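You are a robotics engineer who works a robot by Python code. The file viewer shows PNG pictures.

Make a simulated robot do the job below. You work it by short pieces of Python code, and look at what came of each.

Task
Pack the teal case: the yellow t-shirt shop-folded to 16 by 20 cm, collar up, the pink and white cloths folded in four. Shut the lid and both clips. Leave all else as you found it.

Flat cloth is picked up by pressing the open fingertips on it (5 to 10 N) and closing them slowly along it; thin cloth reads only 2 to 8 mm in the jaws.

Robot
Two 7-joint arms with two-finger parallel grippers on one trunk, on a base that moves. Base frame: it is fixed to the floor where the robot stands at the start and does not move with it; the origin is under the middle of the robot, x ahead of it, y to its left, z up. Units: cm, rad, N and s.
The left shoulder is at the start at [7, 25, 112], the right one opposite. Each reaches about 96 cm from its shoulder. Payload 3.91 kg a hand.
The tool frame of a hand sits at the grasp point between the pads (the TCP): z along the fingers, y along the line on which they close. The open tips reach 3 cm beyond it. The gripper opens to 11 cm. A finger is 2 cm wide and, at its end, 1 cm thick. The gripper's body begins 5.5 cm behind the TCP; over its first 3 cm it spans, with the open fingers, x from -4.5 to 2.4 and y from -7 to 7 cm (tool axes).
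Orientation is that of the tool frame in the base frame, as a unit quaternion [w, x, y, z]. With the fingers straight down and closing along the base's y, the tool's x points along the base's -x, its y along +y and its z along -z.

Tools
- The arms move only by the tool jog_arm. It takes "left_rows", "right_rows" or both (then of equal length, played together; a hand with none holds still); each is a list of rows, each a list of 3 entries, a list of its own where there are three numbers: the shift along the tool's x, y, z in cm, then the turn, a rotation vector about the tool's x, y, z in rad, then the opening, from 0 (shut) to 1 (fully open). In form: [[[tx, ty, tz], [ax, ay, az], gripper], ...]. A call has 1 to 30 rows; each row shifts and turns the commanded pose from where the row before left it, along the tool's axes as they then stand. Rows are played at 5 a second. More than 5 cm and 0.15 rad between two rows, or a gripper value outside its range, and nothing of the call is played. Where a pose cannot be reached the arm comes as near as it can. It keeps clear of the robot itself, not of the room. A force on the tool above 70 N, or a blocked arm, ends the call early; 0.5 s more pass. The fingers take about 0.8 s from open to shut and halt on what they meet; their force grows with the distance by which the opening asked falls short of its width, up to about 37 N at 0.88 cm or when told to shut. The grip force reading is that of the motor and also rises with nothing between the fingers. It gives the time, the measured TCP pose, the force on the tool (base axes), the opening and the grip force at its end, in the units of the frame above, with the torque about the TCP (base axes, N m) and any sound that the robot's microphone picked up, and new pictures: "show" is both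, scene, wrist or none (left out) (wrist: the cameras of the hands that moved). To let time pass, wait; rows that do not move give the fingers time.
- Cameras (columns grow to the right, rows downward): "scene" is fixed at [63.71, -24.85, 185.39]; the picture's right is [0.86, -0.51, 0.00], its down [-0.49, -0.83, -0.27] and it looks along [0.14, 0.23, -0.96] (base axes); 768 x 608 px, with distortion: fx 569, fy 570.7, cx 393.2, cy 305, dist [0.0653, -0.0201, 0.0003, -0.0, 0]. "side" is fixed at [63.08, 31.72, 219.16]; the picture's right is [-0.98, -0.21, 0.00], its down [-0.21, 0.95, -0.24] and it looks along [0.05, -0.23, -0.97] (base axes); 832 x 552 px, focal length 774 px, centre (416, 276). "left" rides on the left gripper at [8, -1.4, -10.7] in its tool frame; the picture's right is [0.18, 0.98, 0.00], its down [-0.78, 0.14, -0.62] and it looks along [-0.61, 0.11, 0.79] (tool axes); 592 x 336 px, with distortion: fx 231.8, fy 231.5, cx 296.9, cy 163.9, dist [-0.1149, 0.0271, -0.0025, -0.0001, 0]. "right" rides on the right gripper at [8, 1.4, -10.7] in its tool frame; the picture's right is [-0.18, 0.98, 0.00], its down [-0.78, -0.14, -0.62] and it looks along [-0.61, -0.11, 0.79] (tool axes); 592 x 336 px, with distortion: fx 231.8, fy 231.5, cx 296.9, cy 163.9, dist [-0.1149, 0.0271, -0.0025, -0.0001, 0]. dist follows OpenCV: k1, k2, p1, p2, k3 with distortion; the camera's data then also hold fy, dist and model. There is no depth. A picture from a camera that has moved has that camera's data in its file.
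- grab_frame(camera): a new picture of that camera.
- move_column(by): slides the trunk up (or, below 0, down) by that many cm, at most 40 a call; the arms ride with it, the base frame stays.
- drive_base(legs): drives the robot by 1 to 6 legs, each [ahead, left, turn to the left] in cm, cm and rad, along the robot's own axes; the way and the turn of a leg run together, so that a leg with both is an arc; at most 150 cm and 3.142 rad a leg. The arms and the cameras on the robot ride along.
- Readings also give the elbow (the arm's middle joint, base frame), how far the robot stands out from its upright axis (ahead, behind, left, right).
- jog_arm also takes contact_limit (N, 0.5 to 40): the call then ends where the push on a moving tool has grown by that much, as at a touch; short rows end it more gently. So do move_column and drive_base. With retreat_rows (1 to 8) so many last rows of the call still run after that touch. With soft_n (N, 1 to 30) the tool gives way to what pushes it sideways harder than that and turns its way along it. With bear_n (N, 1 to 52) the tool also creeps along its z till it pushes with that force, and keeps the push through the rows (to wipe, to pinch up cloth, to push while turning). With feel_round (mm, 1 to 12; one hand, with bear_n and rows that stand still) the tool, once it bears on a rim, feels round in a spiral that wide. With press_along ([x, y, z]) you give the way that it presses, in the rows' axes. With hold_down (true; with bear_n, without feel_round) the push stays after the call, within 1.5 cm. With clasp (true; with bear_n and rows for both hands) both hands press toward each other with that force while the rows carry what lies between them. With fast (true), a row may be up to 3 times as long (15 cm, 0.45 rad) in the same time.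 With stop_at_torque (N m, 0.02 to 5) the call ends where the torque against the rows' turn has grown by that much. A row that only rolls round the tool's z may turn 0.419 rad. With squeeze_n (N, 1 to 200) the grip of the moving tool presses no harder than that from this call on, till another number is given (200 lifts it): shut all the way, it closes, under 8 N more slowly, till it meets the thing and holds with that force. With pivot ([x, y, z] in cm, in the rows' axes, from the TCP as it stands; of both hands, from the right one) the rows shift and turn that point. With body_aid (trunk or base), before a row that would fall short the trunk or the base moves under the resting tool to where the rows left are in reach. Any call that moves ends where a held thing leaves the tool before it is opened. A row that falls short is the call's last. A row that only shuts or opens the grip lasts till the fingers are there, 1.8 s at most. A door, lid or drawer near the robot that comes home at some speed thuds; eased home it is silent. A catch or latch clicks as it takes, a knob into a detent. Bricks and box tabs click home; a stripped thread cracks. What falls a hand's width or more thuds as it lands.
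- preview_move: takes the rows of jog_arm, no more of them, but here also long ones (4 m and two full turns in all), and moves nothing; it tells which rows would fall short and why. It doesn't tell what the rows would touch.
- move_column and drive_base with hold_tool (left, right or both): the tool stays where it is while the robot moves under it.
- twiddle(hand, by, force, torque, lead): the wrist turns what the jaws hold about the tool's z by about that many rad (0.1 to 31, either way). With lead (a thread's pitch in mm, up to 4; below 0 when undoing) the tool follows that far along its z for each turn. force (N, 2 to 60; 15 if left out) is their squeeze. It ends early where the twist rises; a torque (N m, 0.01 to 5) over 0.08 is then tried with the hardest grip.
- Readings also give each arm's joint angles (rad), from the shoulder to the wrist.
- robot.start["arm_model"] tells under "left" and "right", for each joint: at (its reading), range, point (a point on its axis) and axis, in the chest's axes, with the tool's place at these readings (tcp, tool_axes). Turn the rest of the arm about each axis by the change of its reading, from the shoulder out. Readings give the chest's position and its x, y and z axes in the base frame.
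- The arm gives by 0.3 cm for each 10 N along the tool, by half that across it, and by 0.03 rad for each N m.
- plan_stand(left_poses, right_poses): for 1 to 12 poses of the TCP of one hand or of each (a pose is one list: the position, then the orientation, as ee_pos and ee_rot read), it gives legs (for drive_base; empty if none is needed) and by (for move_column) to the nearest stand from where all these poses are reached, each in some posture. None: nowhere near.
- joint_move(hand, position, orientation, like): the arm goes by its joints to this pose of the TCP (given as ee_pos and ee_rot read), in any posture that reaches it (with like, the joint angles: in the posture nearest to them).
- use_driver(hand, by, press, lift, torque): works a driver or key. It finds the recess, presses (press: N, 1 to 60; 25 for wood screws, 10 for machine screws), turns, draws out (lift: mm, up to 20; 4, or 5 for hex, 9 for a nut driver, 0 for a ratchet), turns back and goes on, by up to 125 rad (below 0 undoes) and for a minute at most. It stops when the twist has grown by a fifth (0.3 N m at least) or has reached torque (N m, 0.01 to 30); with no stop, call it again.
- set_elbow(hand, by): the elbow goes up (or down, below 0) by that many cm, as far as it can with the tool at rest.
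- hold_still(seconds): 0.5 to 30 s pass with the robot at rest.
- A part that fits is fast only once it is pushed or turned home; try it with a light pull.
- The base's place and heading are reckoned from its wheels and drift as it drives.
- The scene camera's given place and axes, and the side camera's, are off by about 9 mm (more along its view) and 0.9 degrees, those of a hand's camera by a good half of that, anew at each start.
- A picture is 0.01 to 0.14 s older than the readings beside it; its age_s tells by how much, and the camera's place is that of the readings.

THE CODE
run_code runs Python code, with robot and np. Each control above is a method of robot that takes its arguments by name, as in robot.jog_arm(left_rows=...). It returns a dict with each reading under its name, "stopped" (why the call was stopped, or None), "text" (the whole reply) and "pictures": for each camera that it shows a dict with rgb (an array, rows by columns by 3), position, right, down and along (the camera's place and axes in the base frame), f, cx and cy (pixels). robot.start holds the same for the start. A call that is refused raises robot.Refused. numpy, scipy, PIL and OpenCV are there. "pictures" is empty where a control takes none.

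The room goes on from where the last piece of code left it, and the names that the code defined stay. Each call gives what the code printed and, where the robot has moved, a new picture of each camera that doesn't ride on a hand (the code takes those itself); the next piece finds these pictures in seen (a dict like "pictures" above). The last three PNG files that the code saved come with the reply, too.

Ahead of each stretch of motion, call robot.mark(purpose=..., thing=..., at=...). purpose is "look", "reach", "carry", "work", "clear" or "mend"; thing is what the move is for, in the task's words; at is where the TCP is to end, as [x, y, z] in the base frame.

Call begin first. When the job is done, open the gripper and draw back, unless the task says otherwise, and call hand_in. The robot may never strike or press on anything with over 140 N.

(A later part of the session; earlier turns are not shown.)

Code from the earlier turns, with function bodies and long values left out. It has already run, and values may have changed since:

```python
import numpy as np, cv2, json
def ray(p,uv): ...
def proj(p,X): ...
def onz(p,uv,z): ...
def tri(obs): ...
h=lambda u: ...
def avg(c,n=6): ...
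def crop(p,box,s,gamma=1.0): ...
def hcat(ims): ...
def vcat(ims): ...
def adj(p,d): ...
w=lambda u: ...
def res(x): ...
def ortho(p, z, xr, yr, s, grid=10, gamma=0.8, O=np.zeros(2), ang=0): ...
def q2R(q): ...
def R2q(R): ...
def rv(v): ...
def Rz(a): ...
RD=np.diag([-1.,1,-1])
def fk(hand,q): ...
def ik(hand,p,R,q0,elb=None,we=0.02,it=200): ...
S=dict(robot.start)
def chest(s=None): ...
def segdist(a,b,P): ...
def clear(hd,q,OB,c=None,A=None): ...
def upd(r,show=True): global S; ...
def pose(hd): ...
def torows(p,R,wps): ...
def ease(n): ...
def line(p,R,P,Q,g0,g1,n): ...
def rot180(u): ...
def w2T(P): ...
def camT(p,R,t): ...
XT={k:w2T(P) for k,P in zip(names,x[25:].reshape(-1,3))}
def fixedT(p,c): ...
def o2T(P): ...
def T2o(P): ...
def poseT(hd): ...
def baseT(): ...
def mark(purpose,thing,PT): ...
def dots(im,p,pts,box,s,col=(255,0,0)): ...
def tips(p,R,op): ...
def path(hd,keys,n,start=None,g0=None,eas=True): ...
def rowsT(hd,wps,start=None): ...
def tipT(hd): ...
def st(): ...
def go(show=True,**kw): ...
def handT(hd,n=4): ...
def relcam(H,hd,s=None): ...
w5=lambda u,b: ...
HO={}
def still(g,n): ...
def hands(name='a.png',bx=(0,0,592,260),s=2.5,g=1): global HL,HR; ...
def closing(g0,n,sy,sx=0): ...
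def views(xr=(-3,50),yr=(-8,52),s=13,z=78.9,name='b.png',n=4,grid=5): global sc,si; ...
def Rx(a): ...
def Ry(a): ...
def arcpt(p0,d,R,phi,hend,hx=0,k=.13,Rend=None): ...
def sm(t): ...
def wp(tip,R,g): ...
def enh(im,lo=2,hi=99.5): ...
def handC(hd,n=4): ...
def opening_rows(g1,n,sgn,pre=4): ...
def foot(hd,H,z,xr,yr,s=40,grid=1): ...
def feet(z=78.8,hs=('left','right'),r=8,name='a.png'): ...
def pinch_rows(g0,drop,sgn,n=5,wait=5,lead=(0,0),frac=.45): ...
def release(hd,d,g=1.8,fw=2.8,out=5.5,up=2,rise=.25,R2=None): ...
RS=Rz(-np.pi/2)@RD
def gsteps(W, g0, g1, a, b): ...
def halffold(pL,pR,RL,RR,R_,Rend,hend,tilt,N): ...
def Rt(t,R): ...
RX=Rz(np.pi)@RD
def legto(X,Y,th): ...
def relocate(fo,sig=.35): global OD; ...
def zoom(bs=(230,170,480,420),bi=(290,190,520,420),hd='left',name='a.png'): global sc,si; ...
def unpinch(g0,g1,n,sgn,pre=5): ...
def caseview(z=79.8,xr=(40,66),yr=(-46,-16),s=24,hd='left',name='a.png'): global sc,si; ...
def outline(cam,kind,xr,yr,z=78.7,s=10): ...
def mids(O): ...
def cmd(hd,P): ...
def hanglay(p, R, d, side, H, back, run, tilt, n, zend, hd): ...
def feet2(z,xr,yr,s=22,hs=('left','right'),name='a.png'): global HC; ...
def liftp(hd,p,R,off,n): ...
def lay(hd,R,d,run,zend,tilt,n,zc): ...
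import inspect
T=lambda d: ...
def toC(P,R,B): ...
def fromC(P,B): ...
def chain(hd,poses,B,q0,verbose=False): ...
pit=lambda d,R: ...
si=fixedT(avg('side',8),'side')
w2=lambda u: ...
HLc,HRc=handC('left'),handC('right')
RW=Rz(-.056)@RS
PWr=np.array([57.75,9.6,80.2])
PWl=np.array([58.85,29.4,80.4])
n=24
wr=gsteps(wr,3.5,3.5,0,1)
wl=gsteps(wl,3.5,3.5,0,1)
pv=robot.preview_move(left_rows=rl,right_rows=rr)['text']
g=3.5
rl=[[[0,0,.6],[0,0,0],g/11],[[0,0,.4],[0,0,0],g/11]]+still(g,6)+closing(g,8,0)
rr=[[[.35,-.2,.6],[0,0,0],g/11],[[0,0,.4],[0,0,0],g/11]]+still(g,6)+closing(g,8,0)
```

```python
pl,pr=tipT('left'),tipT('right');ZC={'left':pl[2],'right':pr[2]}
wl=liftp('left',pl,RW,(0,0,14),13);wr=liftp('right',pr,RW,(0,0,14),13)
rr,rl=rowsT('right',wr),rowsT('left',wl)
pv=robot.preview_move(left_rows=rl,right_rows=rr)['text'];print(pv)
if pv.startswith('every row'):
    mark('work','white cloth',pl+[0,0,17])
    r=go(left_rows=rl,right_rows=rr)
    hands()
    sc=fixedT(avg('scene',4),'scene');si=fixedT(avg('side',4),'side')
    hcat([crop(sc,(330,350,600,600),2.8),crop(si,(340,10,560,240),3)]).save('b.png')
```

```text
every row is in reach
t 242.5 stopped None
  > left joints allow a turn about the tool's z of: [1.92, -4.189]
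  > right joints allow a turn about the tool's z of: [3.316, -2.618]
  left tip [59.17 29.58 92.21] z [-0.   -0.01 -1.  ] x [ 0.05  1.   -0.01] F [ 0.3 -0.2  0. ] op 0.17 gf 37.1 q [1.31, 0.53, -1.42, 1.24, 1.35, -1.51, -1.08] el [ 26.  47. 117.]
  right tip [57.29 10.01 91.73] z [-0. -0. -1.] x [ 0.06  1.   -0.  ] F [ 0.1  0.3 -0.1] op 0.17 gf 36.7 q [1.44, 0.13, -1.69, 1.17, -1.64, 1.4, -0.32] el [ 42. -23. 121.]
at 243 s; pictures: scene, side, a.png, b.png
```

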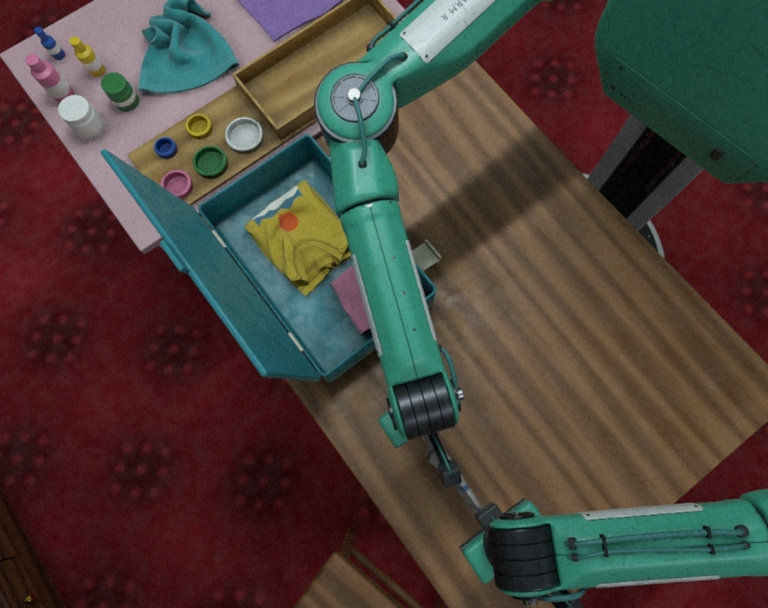

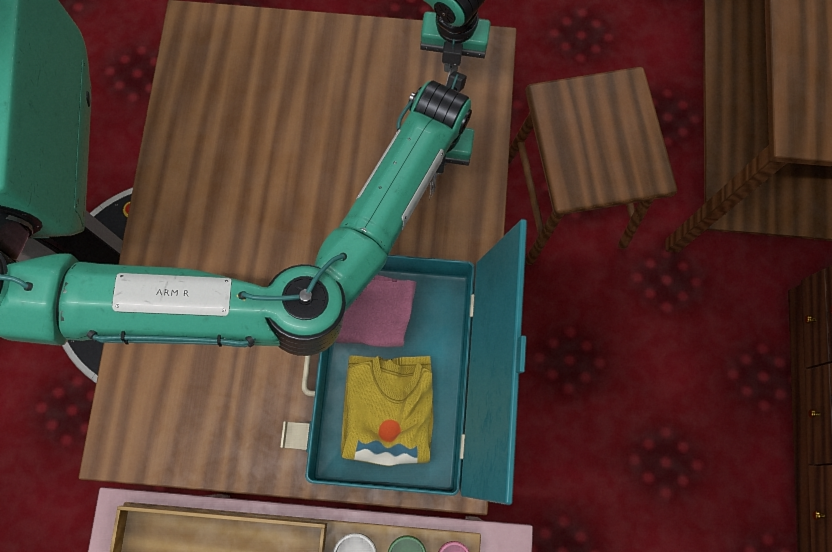

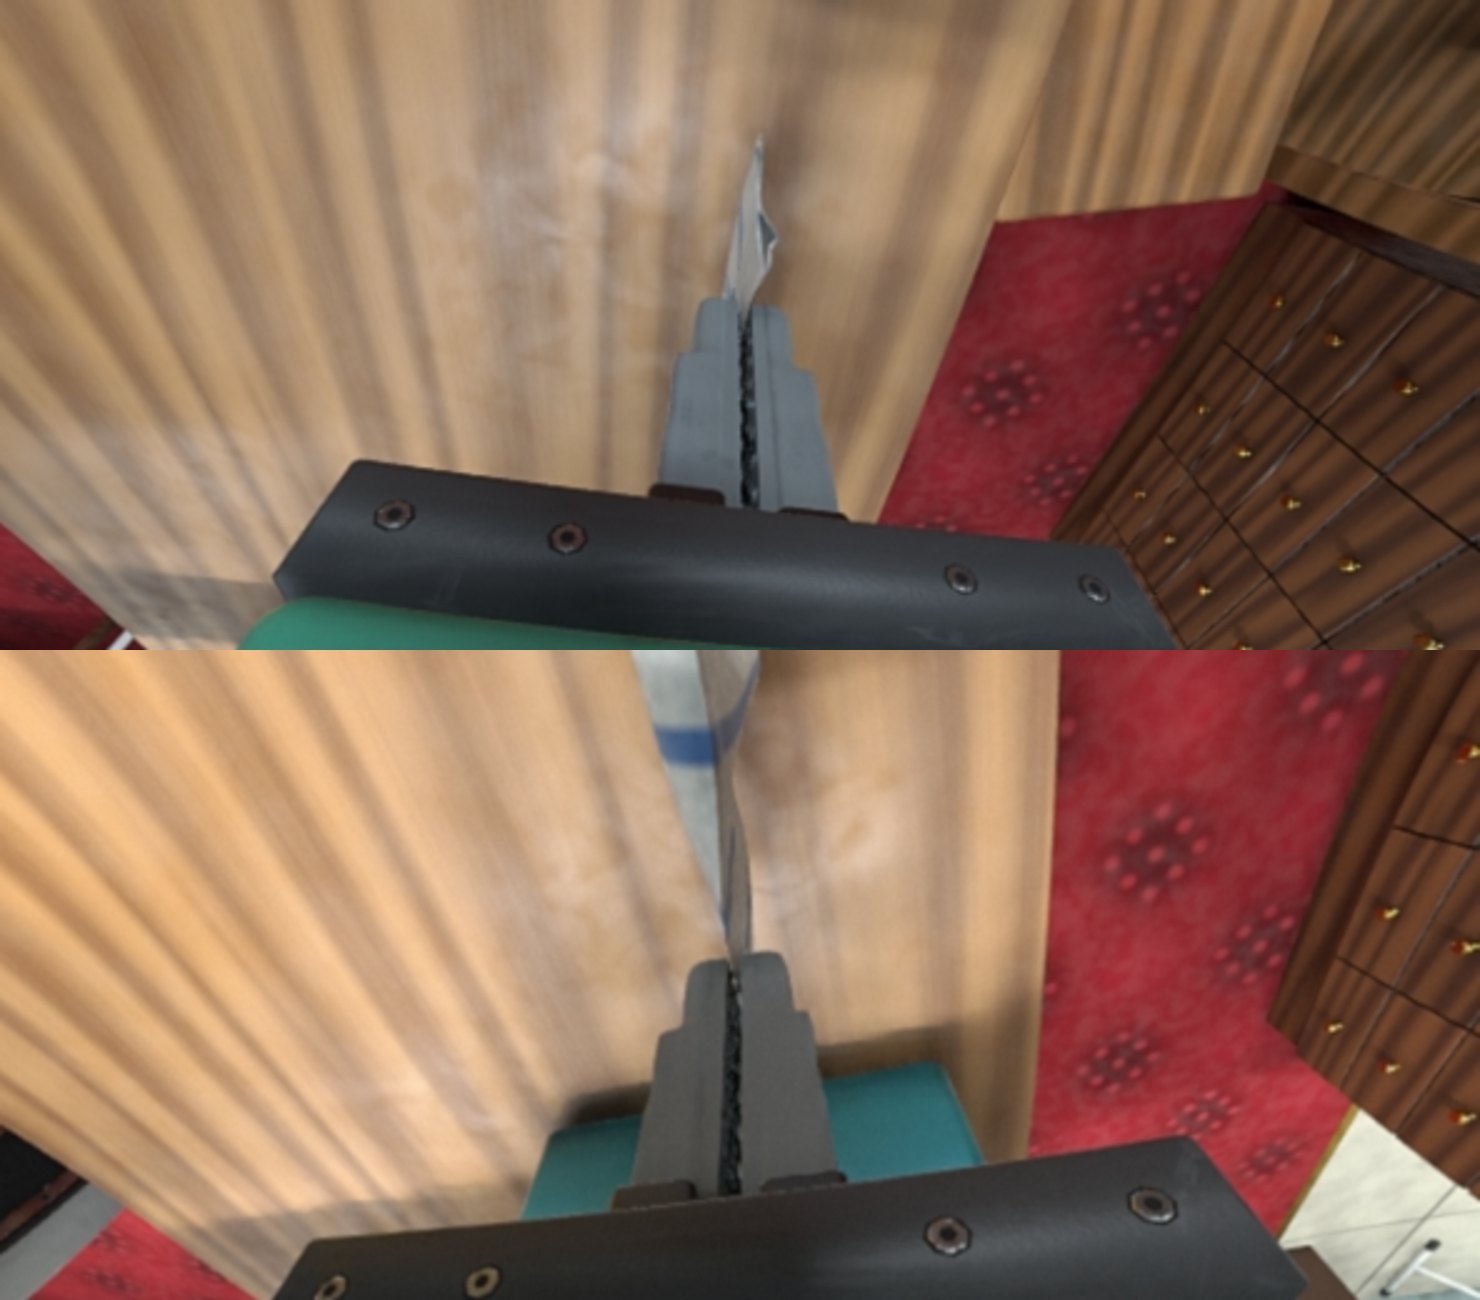

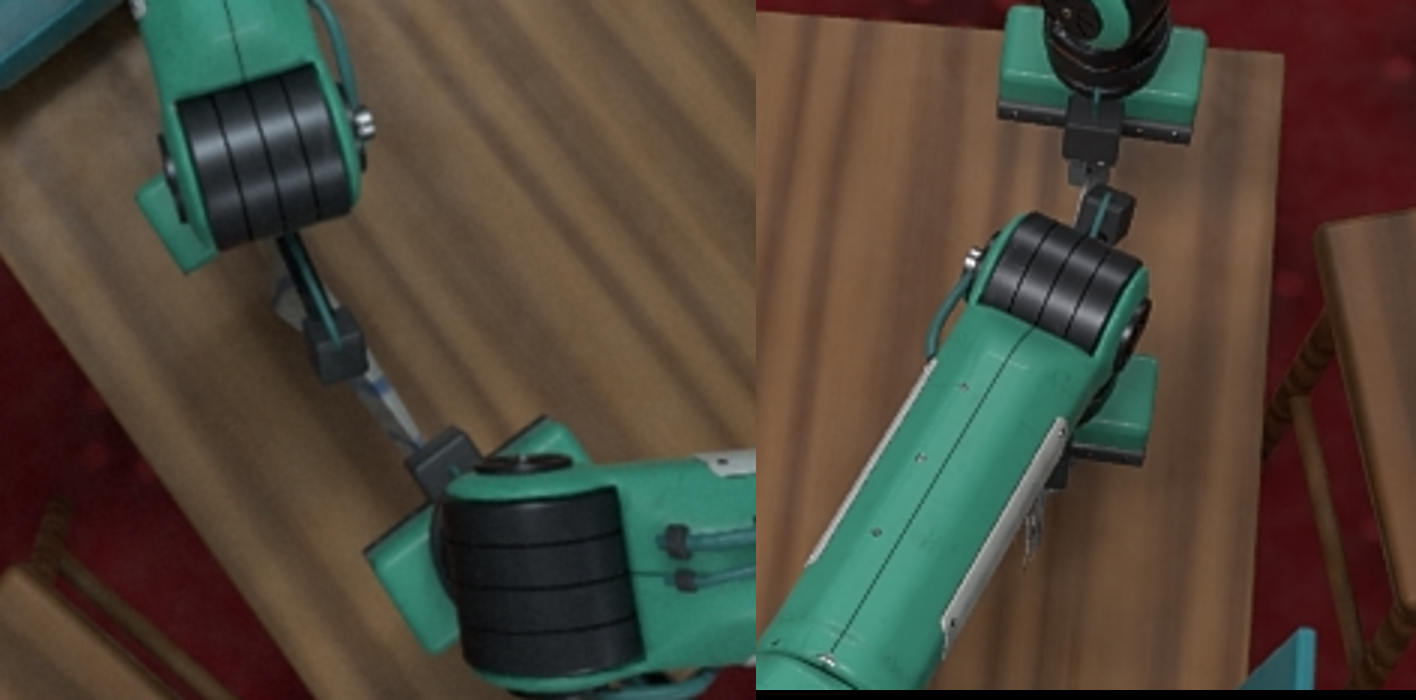

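```python
d=np.array([-np.cos(.06),np.sin(.06),0]);z=np.array([0,0,1.]);axd=np.cross(z,d)
TW=lambda t:rv(axd*np.radians(t))@RW
print(TW(25)[:,2])
Wd={}
for hd in('left','right'):
    p=tipT(hd);b=np.array([p[0]-9.5,p[1]-5.7,ZC[hd]])
    keys=[(.27,b+d*-1.5+[0,1.2,13.3],TW(1),0),(.46,b+d*4+z*11.2,TW(5),0),(.68,b+d*9.2+z*7.1,TW(12),0),(.9,b+d*14.9+z*2.3,TW(23),0),(1,b+d*16.5+z*1.0,TW(25),0)]
    Wd[hd]=gsteps(path(hd,keys,24),0,0,0,1)
rr,rl=rowsT('right',Wd['right']),rowsT('left',Wd['left'])
pv=robot.preview_move(left_rows=rl,right_rows=rr)['text'];print(pv)
if pv.startswith('every row'):
    mark('work','white cloth',Wd['left'][-1][0])
    r=go(left_rows=rl,right_rows=rr)
    hands()
    views((22,52),(-4,32),22)
```

```text
[ 0.42185778 -0.02534188 -0.90630779]
every row is in reach
t 248.1 stopped None
  > left joints allow a turn about the tool's z of: [3.316, -4.887]
  > right joints allow a turn about the tool's z of: [2.793, -4.189]
  left tip [33.07 25.04 79.59] z [ 0.42 -0.02 -0.91] x [0.06 1.   0.  ] F [0.3 0.  0.1] op 0.17 gf 36.8 q [0.87, 0.96, -1.61, 2.19, 0.44, -1.17, -0.31] el [  9.  58. 110.]
  right tip [31.35  5.28 79.15] z [ 0.42 -0.02 -0.91] x [ 0.06  1.   -0.  ] F [0.2 0.  0.6] op 0.17 gf 37.2 q [1.23, 0.15, -2.05, 1.98, -2.46, 1.53, 0.7] el [ 39. -24. 112.]
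at 248 s; pictures: scene, side, a.png, b.png
```

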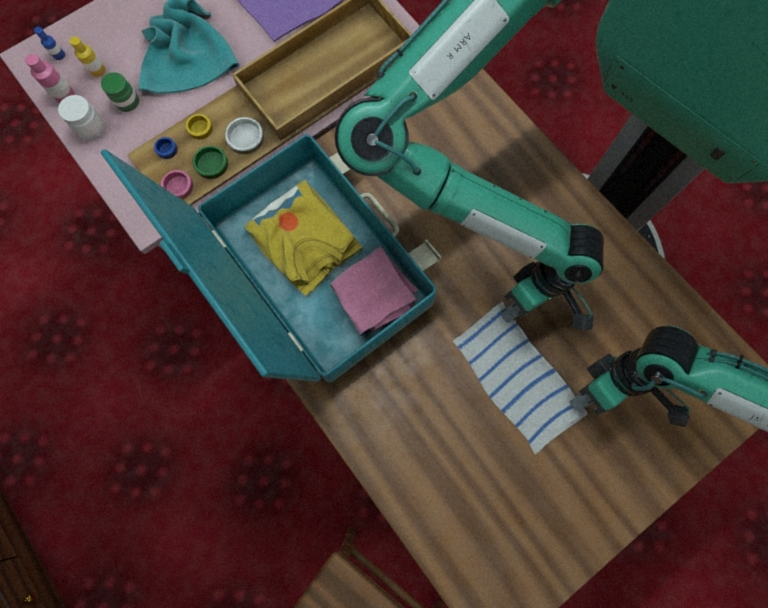

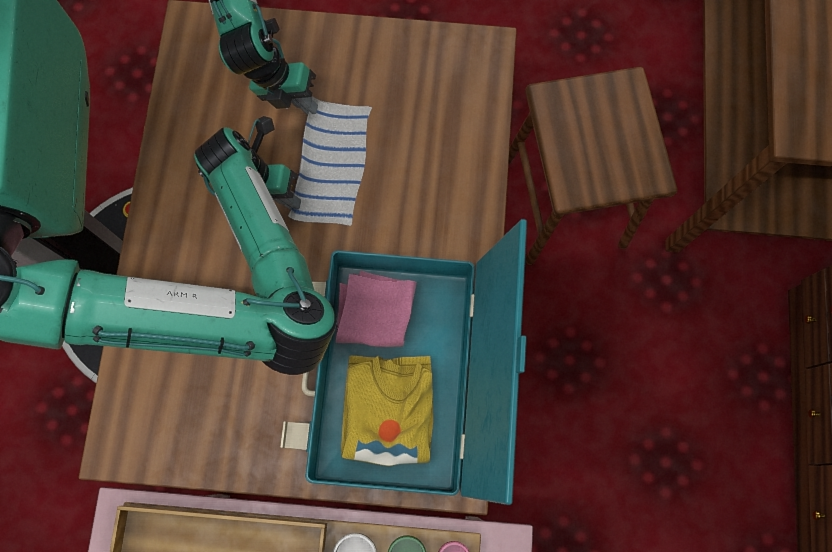

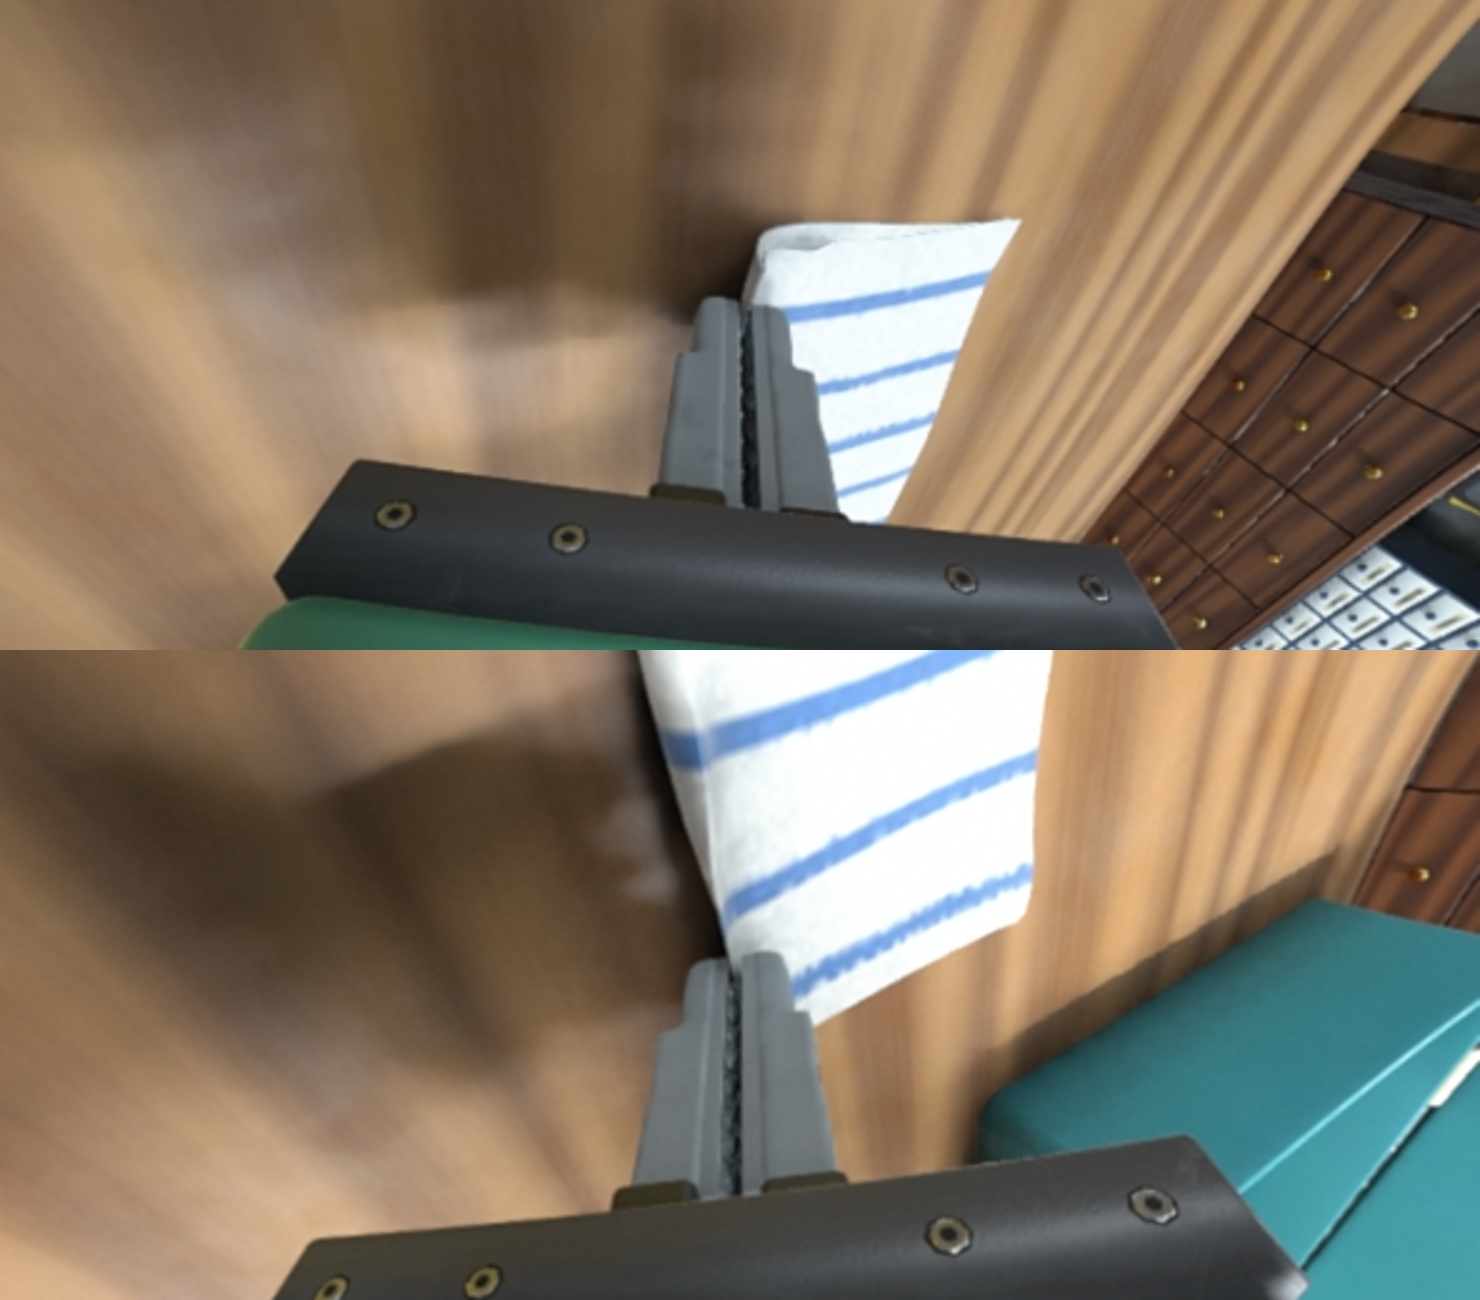

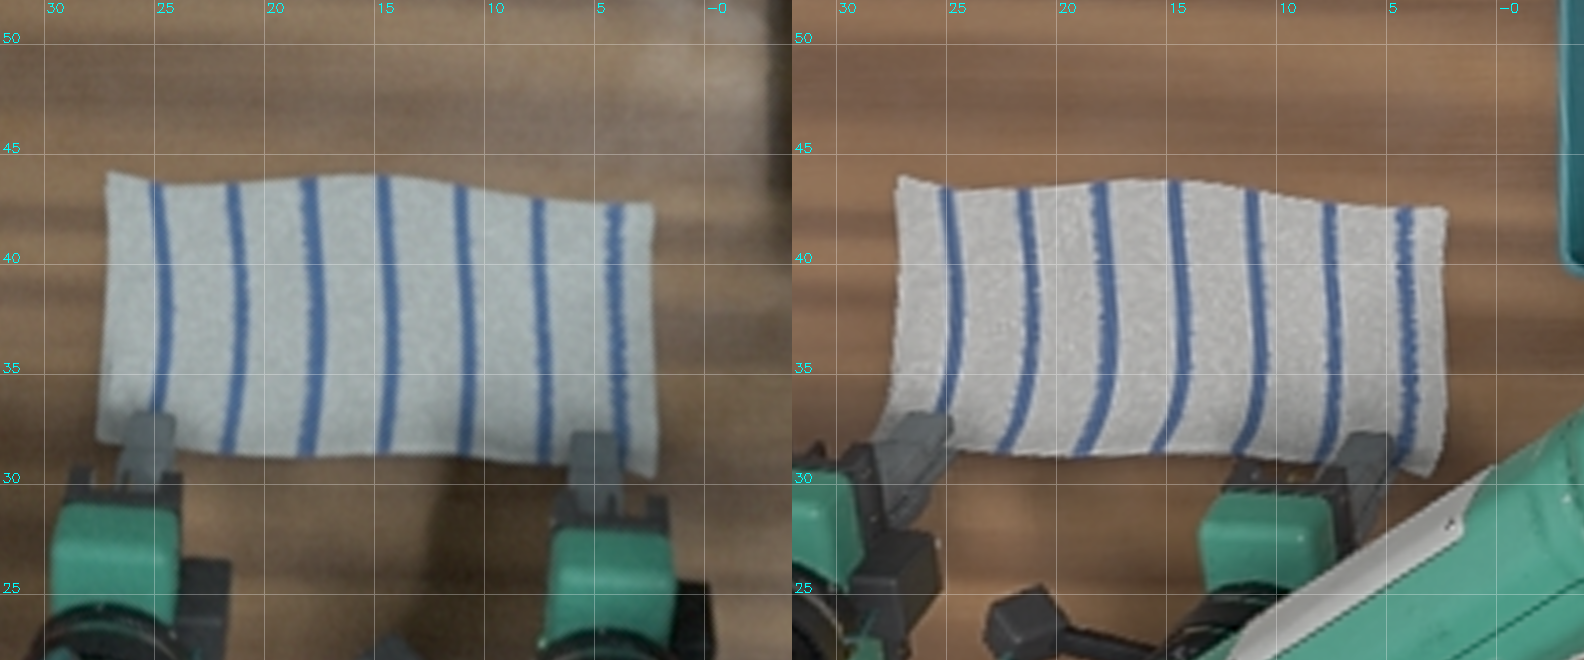

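```python
b0,a0=baseT();B=(b0[0],b0[1],a0,125.75)
A=10
RL2,RR2=pit(A,RD),pit(-A,RX)
def pairpose(c,yaw,tilt,half=4.3):
    # c: middle between the tips; yaw about z from the pinch; tilt (deg) with wrists toward -X after the yaw of -90 deg
    Q=Rz(yaw)@Rx(-np.radians(tilt))
    return (np.array(c)+Q@[-half,0,0],Q@RL2),(np.array(c)+Q@[half,0,0],Q@RR2)
K=[('pinch',(37.4,14.8,78.6),0,0),('lift',(37.4,14.8,93),0,0),('m1',(42,5,101),-.5,0),('m2',(52,-8,101),-1.2,10),('over',(60,-15,99),-np.pi/2,25),('touch',(61.5,-15,90),-np.pi/2,28),('end',(52,-15,81.8),-np.pi/2,15)]
print(pairpose((60,-15,99),-np.pi/2,25))
PL=[('m',(31,21,83),Rz(.8)@RS)]+[(k[0],)+pairpose(*k[1:])[0] for k in K]
PR=[('m',(36,9,84),Rz(-.8)@RS)]+[(k[0],)+pairpose(*k[1:])[1] for k in K]
for o in chain('left',PL,B,S['left_joint angles']): print('  L',o)
for o in chain('right',PR,B,S['right_joint angles']): print('  R',o)
```

```text
((array([ 60. , -10.7,  99. ]), array([[-7.33868910e-02,  9.06307787e-01, -4.16197741e-01],
       [ 9.84807753e-01,  2.01240755e-16, -1.73648178e-01],
       [-1.57378696e-01, -4.22618262e-01, -8.92538935e-01]])), (array([ 60. , -19.3,  99. ]), array([[-7.33868910e-02, -9.06307787e-01, -4.16197741e-01],
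       [-9.84807753e-01, -8.06365883e-17,  1.73648178e-01],
       [-1.57378696e-01,  4.22618262e-01, -8.92538935e-01]])))
  L ('m', np.float64(0.0), np.float64(0.44), 4, 43, [0.86, 0.76, -1.35, 2.08, 1.0, -1.56, 0.34], [13.0, 53.0, 106.0])
  L ('pinch', np.float64(0.0), np.float64(0.43), 6, 45, [0.64, 0.58, -1.25, 2.01, 0.63, -1.58, 1.11], [12.0, 47.0, 99.0])
  L ('lift', np.float64(0.0), np.float64(0.14), 6, 38, [0.82, 0.56, -1.11, 2.21, 0.88, -1.87, 1.2], [17.0, 48.0, 103.0])
  L ('m1', np.float64(0.0), np.float64(0.11), 6, 44, [1.04, 0.35, -1.09, 2.04, 1.08, -1.89, 0.78], [25.0, 41.0, 107.0])
  L ('m2', np.float64(0.0), np.float64(0.3), 6, 63, [1.22, 0.05, -1.16, 1.33, 1.33, -1.71, -0.15], [31.0, 30.0, 113.0])
  L ('over', np.float64(3.69), np.float64(0.02), 2, 77, [1.47, -0.38, -1.57, 0.31, 1.88, -1.64, -0.96], [32.0, 13.0, 122.0])
  L ('touch', np.float64(6.21), np.float64(0.02), 2, 77, [1.34, -0.38, -1.57, 0.26, 1.81, -1.52, -1.02], [31.0, 13.0, 118.0])
  L ('end', np.float64(0.0), np.float64(0.13), 2, 75, [1.23, -0.27, -1.69, 0.62, 1.71, -1.37, -0.83], [31.0, 17.0, 113.0])
  R ('m', np.float64(0.0), np.float64(0.54), 6, 53, [1.18, 0.25, -1.66, 1.75, -1.98, 1.46, 0.91], [38.0, -28.0, 111.0])
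  R ('pinch', np.float64(0.0), np.float64(0.46), 2, 65, [1.07, 0.06, -1.54, 1.25, -1.87, 1.46, 1.34], [36.0, -20.0, 107.0])
  R ('lift', np.float64(0.0), np.float64(0.36), 6, 61, [1.24, 0.1, -1.43, 1.44, -1.74, 1.65, 1.46], [39.0, -22.0, 113.0])
  R ('m1', np.float64(0.0), np.float64(0.3), 6, 55, [1.29, 0.41, -1.29, 1.67, -1.64, 1.71, 1.88], [39.0, -34.0, 116.0])
  R ('m2', np.float64(0.0), np.float64(0.25), 6, 58, [1.28, 0.66, -1.23, 1.53, -1.56, 1.76, 2.22], [36.0, -43.0, 117.0])
  R ('over', np.float64(0.0), np.float64(0.13), 6, 68, [1.29, 0.61, -1.22, 1.07, -1.46, 1.88, 2.25], [37.0, -41.0, 117.0])
  R ('touch', np.float64(0.0), np.float64(0.19), 6, 72, [1.22, 0.49, -1.27, 0.81, -1.51, 1.81, 2.08], [38.0, -37.0, 114.0])
  R ('end', np.float64(0.0), np.float64(0.54), 6, 61, [0.99, 0.76, -1.27, 1.43, -1.65, 1.47, 2.33], [31.0, -47.0, 110.0])
at 248 s; pictures: none, as the robot has not moved
```

```python
def pairpose(c,yaw,tilt,half=4.3):
    Q=Rz(yaw)@Rx(np.radians(tilt))
    return (np.array(c)+Q@[-half,0,0],Q@RL2),(np.array(c)+Q@[half,0,0],Q@RR2)
print(pairpose((60,-15,99),-np.pi/2,25)[0][1][:,2])
K=[('pinch',(37.4,14.8,78.6),0,0),('lift',(37.4,14.8,93),0,0),('m1',(42,5,101),-.5,0),('m2',(52,-8,101),-1.2,10),('over',(60,-15,99),-np.pi/2,25),('touch',(61.5,-15,90),-np.pi/2,28),('end',(52,-15,81.8),-np.pi/2,15)]
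PL=[('m',(31,21,83),Rz(.8)@RS)]+[(k[0],)+pairpose(*k[1:])[0] for k in K]
PR=[('m',(36,9,84),Rz(-.8)@RS)]+[(k[0],)+pairpose(*k[1:])[1] for k in K]
for o in chain('left',PL,B,S['left_joint angles']): print('  L',o)
for o in chain('right',PR,B,S['right_joint angles']): print('  R',o)
# preview the whole thing with long rows
wl=[wp(p,R,0) for _,p,R in PL];wr=[wp(p,R,0) for _,p,R in PR]
rl=torows(*poseT('left'),wl);rr=torows(*poseT('right'),wr)
print(robot.preview_move(left_rows=rl,right_rows=rr)['text'])
```

```text
[ 0.41619774 -0.17364818 -0.89253894]
  L ('m', np.float64(0.0), np.float64(0.44), 4, 43, [0.86, 0.76, -1.35, 2.08, 1.0, -1.56, 0.34], [13.0, 53.0, 106.0])
  L ('pinch', np.float64(0.0), np.float64(0.43), 6, 45, [0.64, 0.58, -1.25, 2.01, 0.63, -1.58, 1.11], [12.0, 47.0, 99.0])
  L ('lift', np.float64(0.0), np.float64(0.14), 6, 38, [0.82, 0.56, -1.11, 2.21, 0.88, -1.87, 1.2], [17.0, 48.0, 103.0])
  L ('m1', np.float64(0.0), np.float64(0.11), 6, 44, [1.04, 0.35, -1.09, 2.04, 1.08, -1.89, 0.78], [25.0, 41.0, 107.0])
  L ('m2', np.float64(0.0), np.float64(0.34), 6, 58, [1.23, 0.08, -1.25, 1.55, 1.04, -1.66, -0.03], [31.0, 31.0, 113.0])
  L ('over', np.float64(0.0), np.float64(0.33), 2, 65, [1.28, -0.07, -1.36, 1.23, 0.92, -1.33, -0.49], [32.0, 25.0, 115.0])
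  L ('touch', np.float64(0.0), np.float64(0.31), 2, 67, [1.18, -0.09, -1.44, 1.12, 0.8, -1.15, -0.49], [31.0, 24.0, 111.0])
  L ('end', np.float64(0.0), np.float64(0.36), 2, 65, [1.05, -0.05, -1.48, 1.23, 0.88, -1.23, -0.44], [29.0, 26.0, 106.0])
  R ('m', np.float64(0.0), np.float64(0.54), 6, 53, [1.18, 0.25, -1.66, 1.75, -1.98, 1.46, 0.91], [38.0, -28.0, 111.0])
  R ('pinch', np.float64(0.0), np.float64(0.46), 2, 65, [1.07, 0.06, -1.54, 1.25, -1.87, 1.46, 1.34], [36.0, -20.0, 107.0])
  R ('lift', np.float64(0.0), np.float64(0.36), 6, 61, [1.24, 0.1, -1.43, 1.44, -1.74, 1.65, 1.46], [39.0, -22.0, 113.0])
  R ('m1', np.float64(0.0), np.float64(0.3), 6, 55, [1.29, 0.41, -1.29, 1.67, -1.64, 1.71, 1.88], [39.0, -34.0, 116.0])
  R ('m2', np.float64(0.0), np.float64(0.5), 6, 51, [1.2, 0.8, -1.16, 1.8, -1.77, 1.51, 2.27], [33.0, -48.0, 116.0])
  R ('over', np.float64(0.0), np.float64(0.47), 7, 50, [1.09, 0.93, -1.13, 1.83, -2.09, 1.29, 2.53], [29.0, -53.0, 115.0])
  R ('touch', np.float64(0.0), np.float64(0.46), 7, 53, [0.96, 0.89, -1.19, 1.74, -2.25, 1.1, 2.54], [28.0, -52.0, 111.0])
  R ('end', np.float64(0.0), np.float64(0.41), 7, 51, [0.85, 0.93, -1.25, 1.81, -2.17, 1.12, 2.59], [25.0, -53.0, 110.0])
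every row is in reach
at 248 s; pictures: scene, side
```

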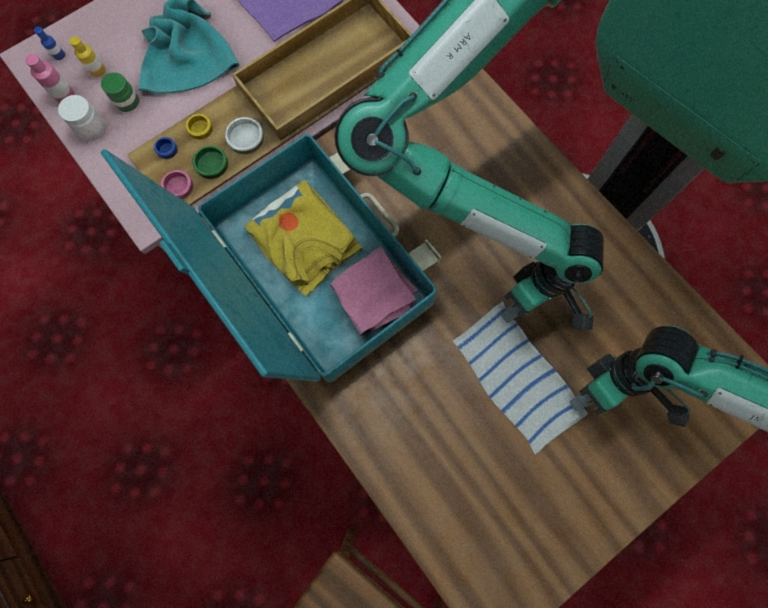

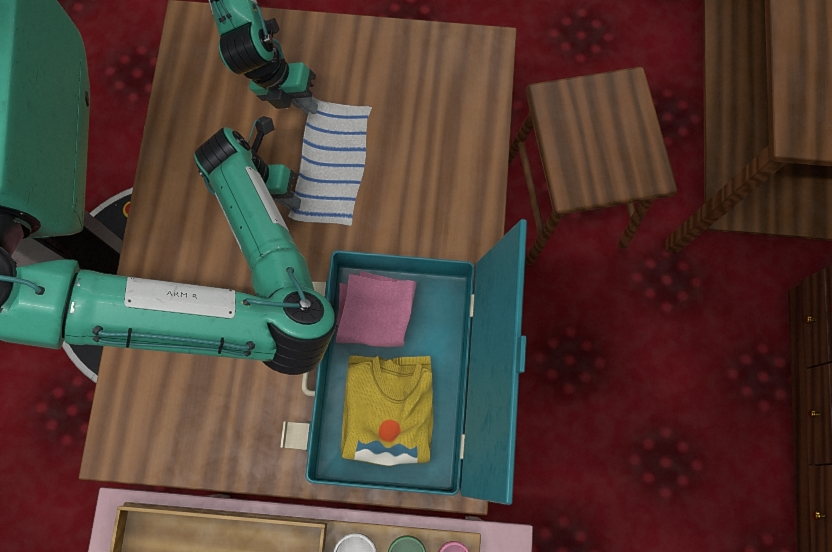

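```python
for half,A_ in[(4.3,10),(4.3,7),(4.3,5),(4.3,0),(2,0)]:
    wl=[wp((31,21,83),Rz(.8)@RS,0),wp((37.4-half,14.8,80.5),pit(A_,RD),4)]
    wr=[wp((36,9,84),Rz(-.8)@RS,0),wp((37.4+half,14.8,80.5),pit(-A_,RX),4)]
    print(half,A_,robot.preview_move(left_rows=torows(*poseT('left'),wl),right_rows=torows(*poseT('right'),wr))['text'][:400])
sc=fixedT(avg('scene',6),'scene');si=fixedT(avg('side',6),'side')
hcat([crop(sc,(480,200,720,440),3.4),crop(si,(170,20,350,260),3.4)]).save('a.png')
```

```text
4.3 10 every row is in reach
4.3 7 every row is in reach
4.3 5 every row is in reach
4.3 0 every row is in reach
2 0 left hand would fall short: row 2 (row 2: the arm would meet the other arm; short by 4.3 cm and 0.419 rad; another posture of the arm reaches the last pose; with body_aid the robot looks for a place from which the rows are in reach)
right hand would fall short: row 2 (row 2: the arm would meet the other arm; short by 3.2 cm and 0.332 rad; another posture of the arm reaches the last pose; with body
at 248 s; pictures: scene, side, a.png
```

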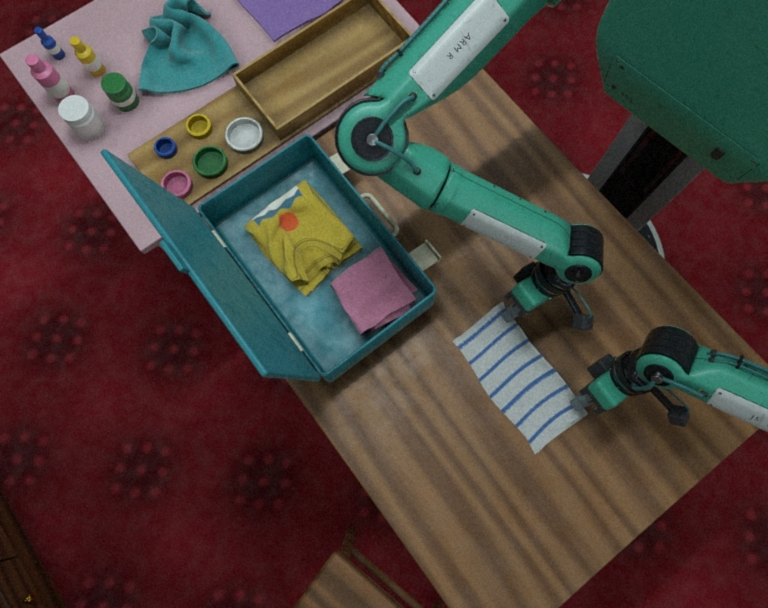

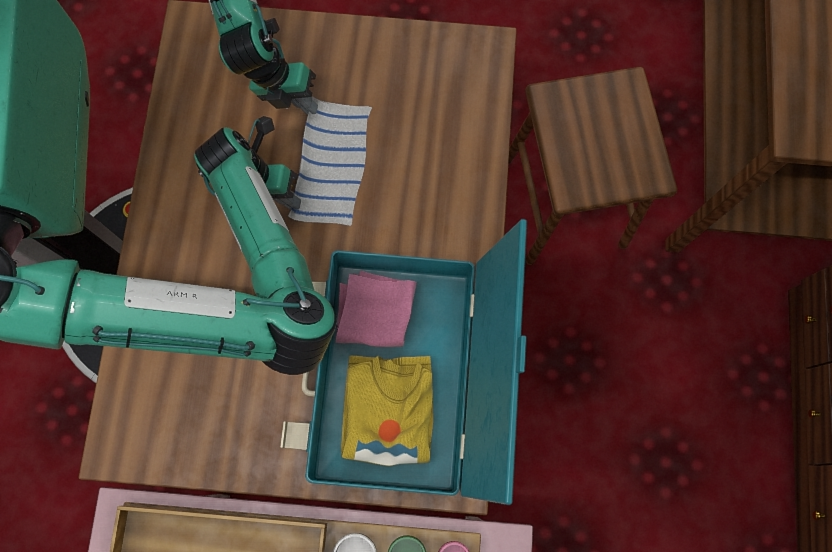

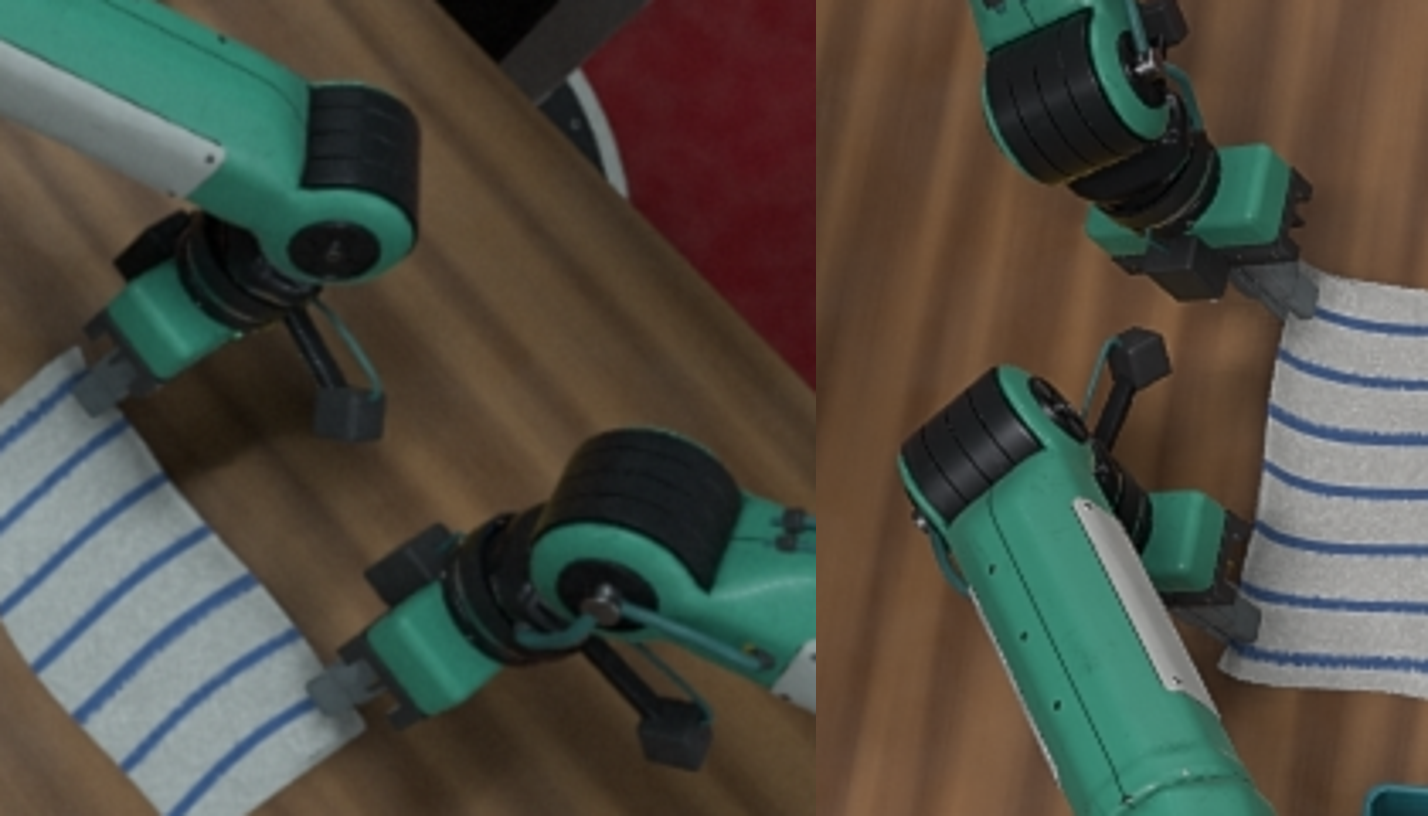

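```python
A=9;RL2,RR2=pit(A,RD),pit(-A,RX)
Wd={}
for hd in('left','right'):
    p=tipT(hd)
    k1=path(hd,[(.4,p+d*.5+z*.2,TW(25),2.2),(1,p+d*2.4+z*2.2,TW(24),2.2)],7,eas=False)
    k1=gsteps(k1,0,2.2,1,2)
    s=(k1[-1][0],k1[-1][1])
    if hd=='left': keys=[(.25,p+d*3.4+[0,-.5,5],Rz(.35)@pit(18,RS),0),(.7,(30.8,18.5,84.5),Rz(-.1)@RL2,0),(1,cmd(hd,(33.0,15.0,81.0)),RL2,0)]
    else: keys=[(.25,p+[-.5,.5,5.5],Rz(-.35)@pit(16,RS),0),(.7,(41.5,10.5,84.5),Rz(.1)@RR2,0),(1,cmd(hd,(41.6,14.6,80.7)),RR2,0)]
    k2=gsteps(path(hd,keys,22,start=s,g0=2.2),2.2,4.0,3,8)
    Wd[hd]=k1+k2
rr,rl=rowsT('right',Wd['right']),rowsT('left',Wd['left'])
pv=robot.preview_move(left_rows=rl,right_rows=rr)['text'];print(pv)
# rough clearance between the two grippers along the way
def gpts(p,R):
    P=[]
    for x in np.linspace(-2.4,2.4,3):
        for y in np.linspace(-7,7,8):
            for zz in(-5.5,-8.5,-11.5): P.append((x,y,zz))
    for y in(-2,0,2):
        for zz in(-5.5,-8,-11): P.append((-4.5,y,zz))
    for x in(6.5,9.8):
        for y in(-3,0,3):
            for zz in(-9,-12.5): P.append((x,y,zz))
    for a in np.arange(0,6.28,.6):
        for zz in(-15,-19,-23): P.append((5.5*np.cos(a),5.5*np.sin(a),zz))
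    for y in(-3,0,3):
        for x in (-1,1):
            for zz in(3,0,-3): P.append((x,y,zz))
    return p+np.array(P)@R.T
from scipy.spatial.distance import cdist
def gap(wl,wr): return [round(float(cdist(gpts(a[0]+HO['left'],a[1]),gpts(b[0]+HO['right'],b[1])).min()),1) for a,b in zip(wl,wr)]
print(gap(Wd['left'],Wd['right']))
```

```text
TOO LONG right 2.3289541365170767 0.16326073073461356
TOO LONG left 1.0569133077031436 0.1581640882122108
every row is in reach
[5.4, 5.5, 5.5, 5.5, 5.5, 5.5, 5.5, 5.2, 4.6, 4.0, 3.3, 2.9, 2.2, 2.2, 3.0, 3.2, 3.5, 3.5, 3.8, 5.1, 6.3, 5.8, 4.9, 4.2, 3.8, 3.3, 2.9, 2.8, 2.4]
at 248 s; pictures: scene, side
```

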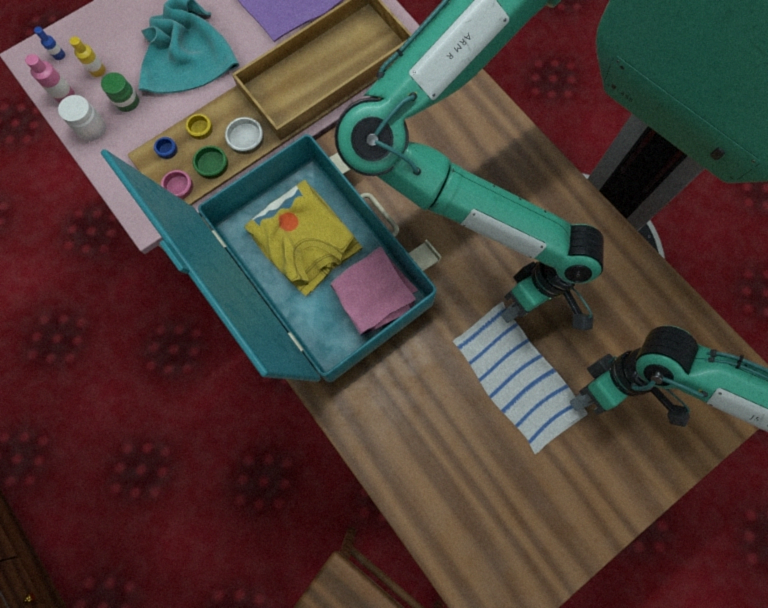

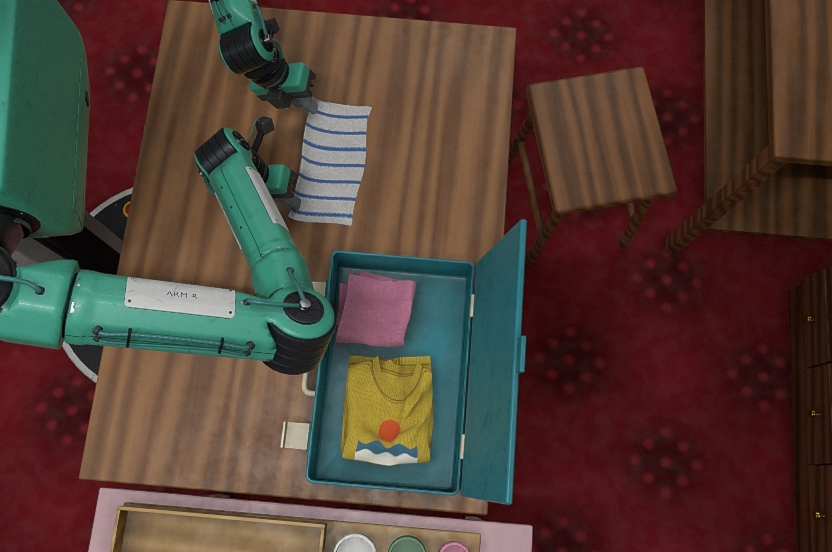

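```python
Wd={}
for hd in('left','right'):
    p=tipT(hd)
    k1=path(hd,[(.3,p+d*.5+z*.2,TW(25),2.2),(.75,p+d*2.3+z*2.0,TW(24),2.2),(1,p+d*2.5+z*4,TW(21),2.2)],9,eas=False)
    Wd[hd]=gsteps(k1,0,2.2,1,2)
rr,rl=rowsT('right',Wd['right']),rowsT('left',Wd['left'])
pv=robot.preview_move(left_rows=rl,right_rows=rr)['text'];print(pv)
if pv.startswith('every row'):
    mark('clear','white cloth',Wd['left'][-1][0])
    r=go(left_rows=rl,right_rows=rr)
    hands()
    views((26,48),(-1,31),26,grid=2)
```

```text
every row is in reach
t 251.1 stopped None
  > left joints allow a turn about the tool's z of: [3.316, -4.887]
  > right joints allow a turn about the tool's z of: [2.793, -3.491]
  left tip [30.67 25.16 83.64] z [ 0.35 -0.02 -0.94] x [ 0.05  1.   -0.  ] F [ 0.   0.2 -0.1] op 2.16 gf 0.1 q [0.92, 1.0, -1.57, 2.3, 0.58, -1.27, -0.33] el [  8.  59. 112.]
  right tip [28.85  5.43 83.11] z [ 0.36 -0.02 -0.93] x [0.05 1.   0.  ] F [ 0.2 -0.   0.3] op 2.16 gf 0.1 q [1.26, 0.16, -1.98, 2.08, -2.36, 1.58, 0.7] el [ 40. -25. 113.]
at 251 s; pictures: scene, side, a.png, b.png
```

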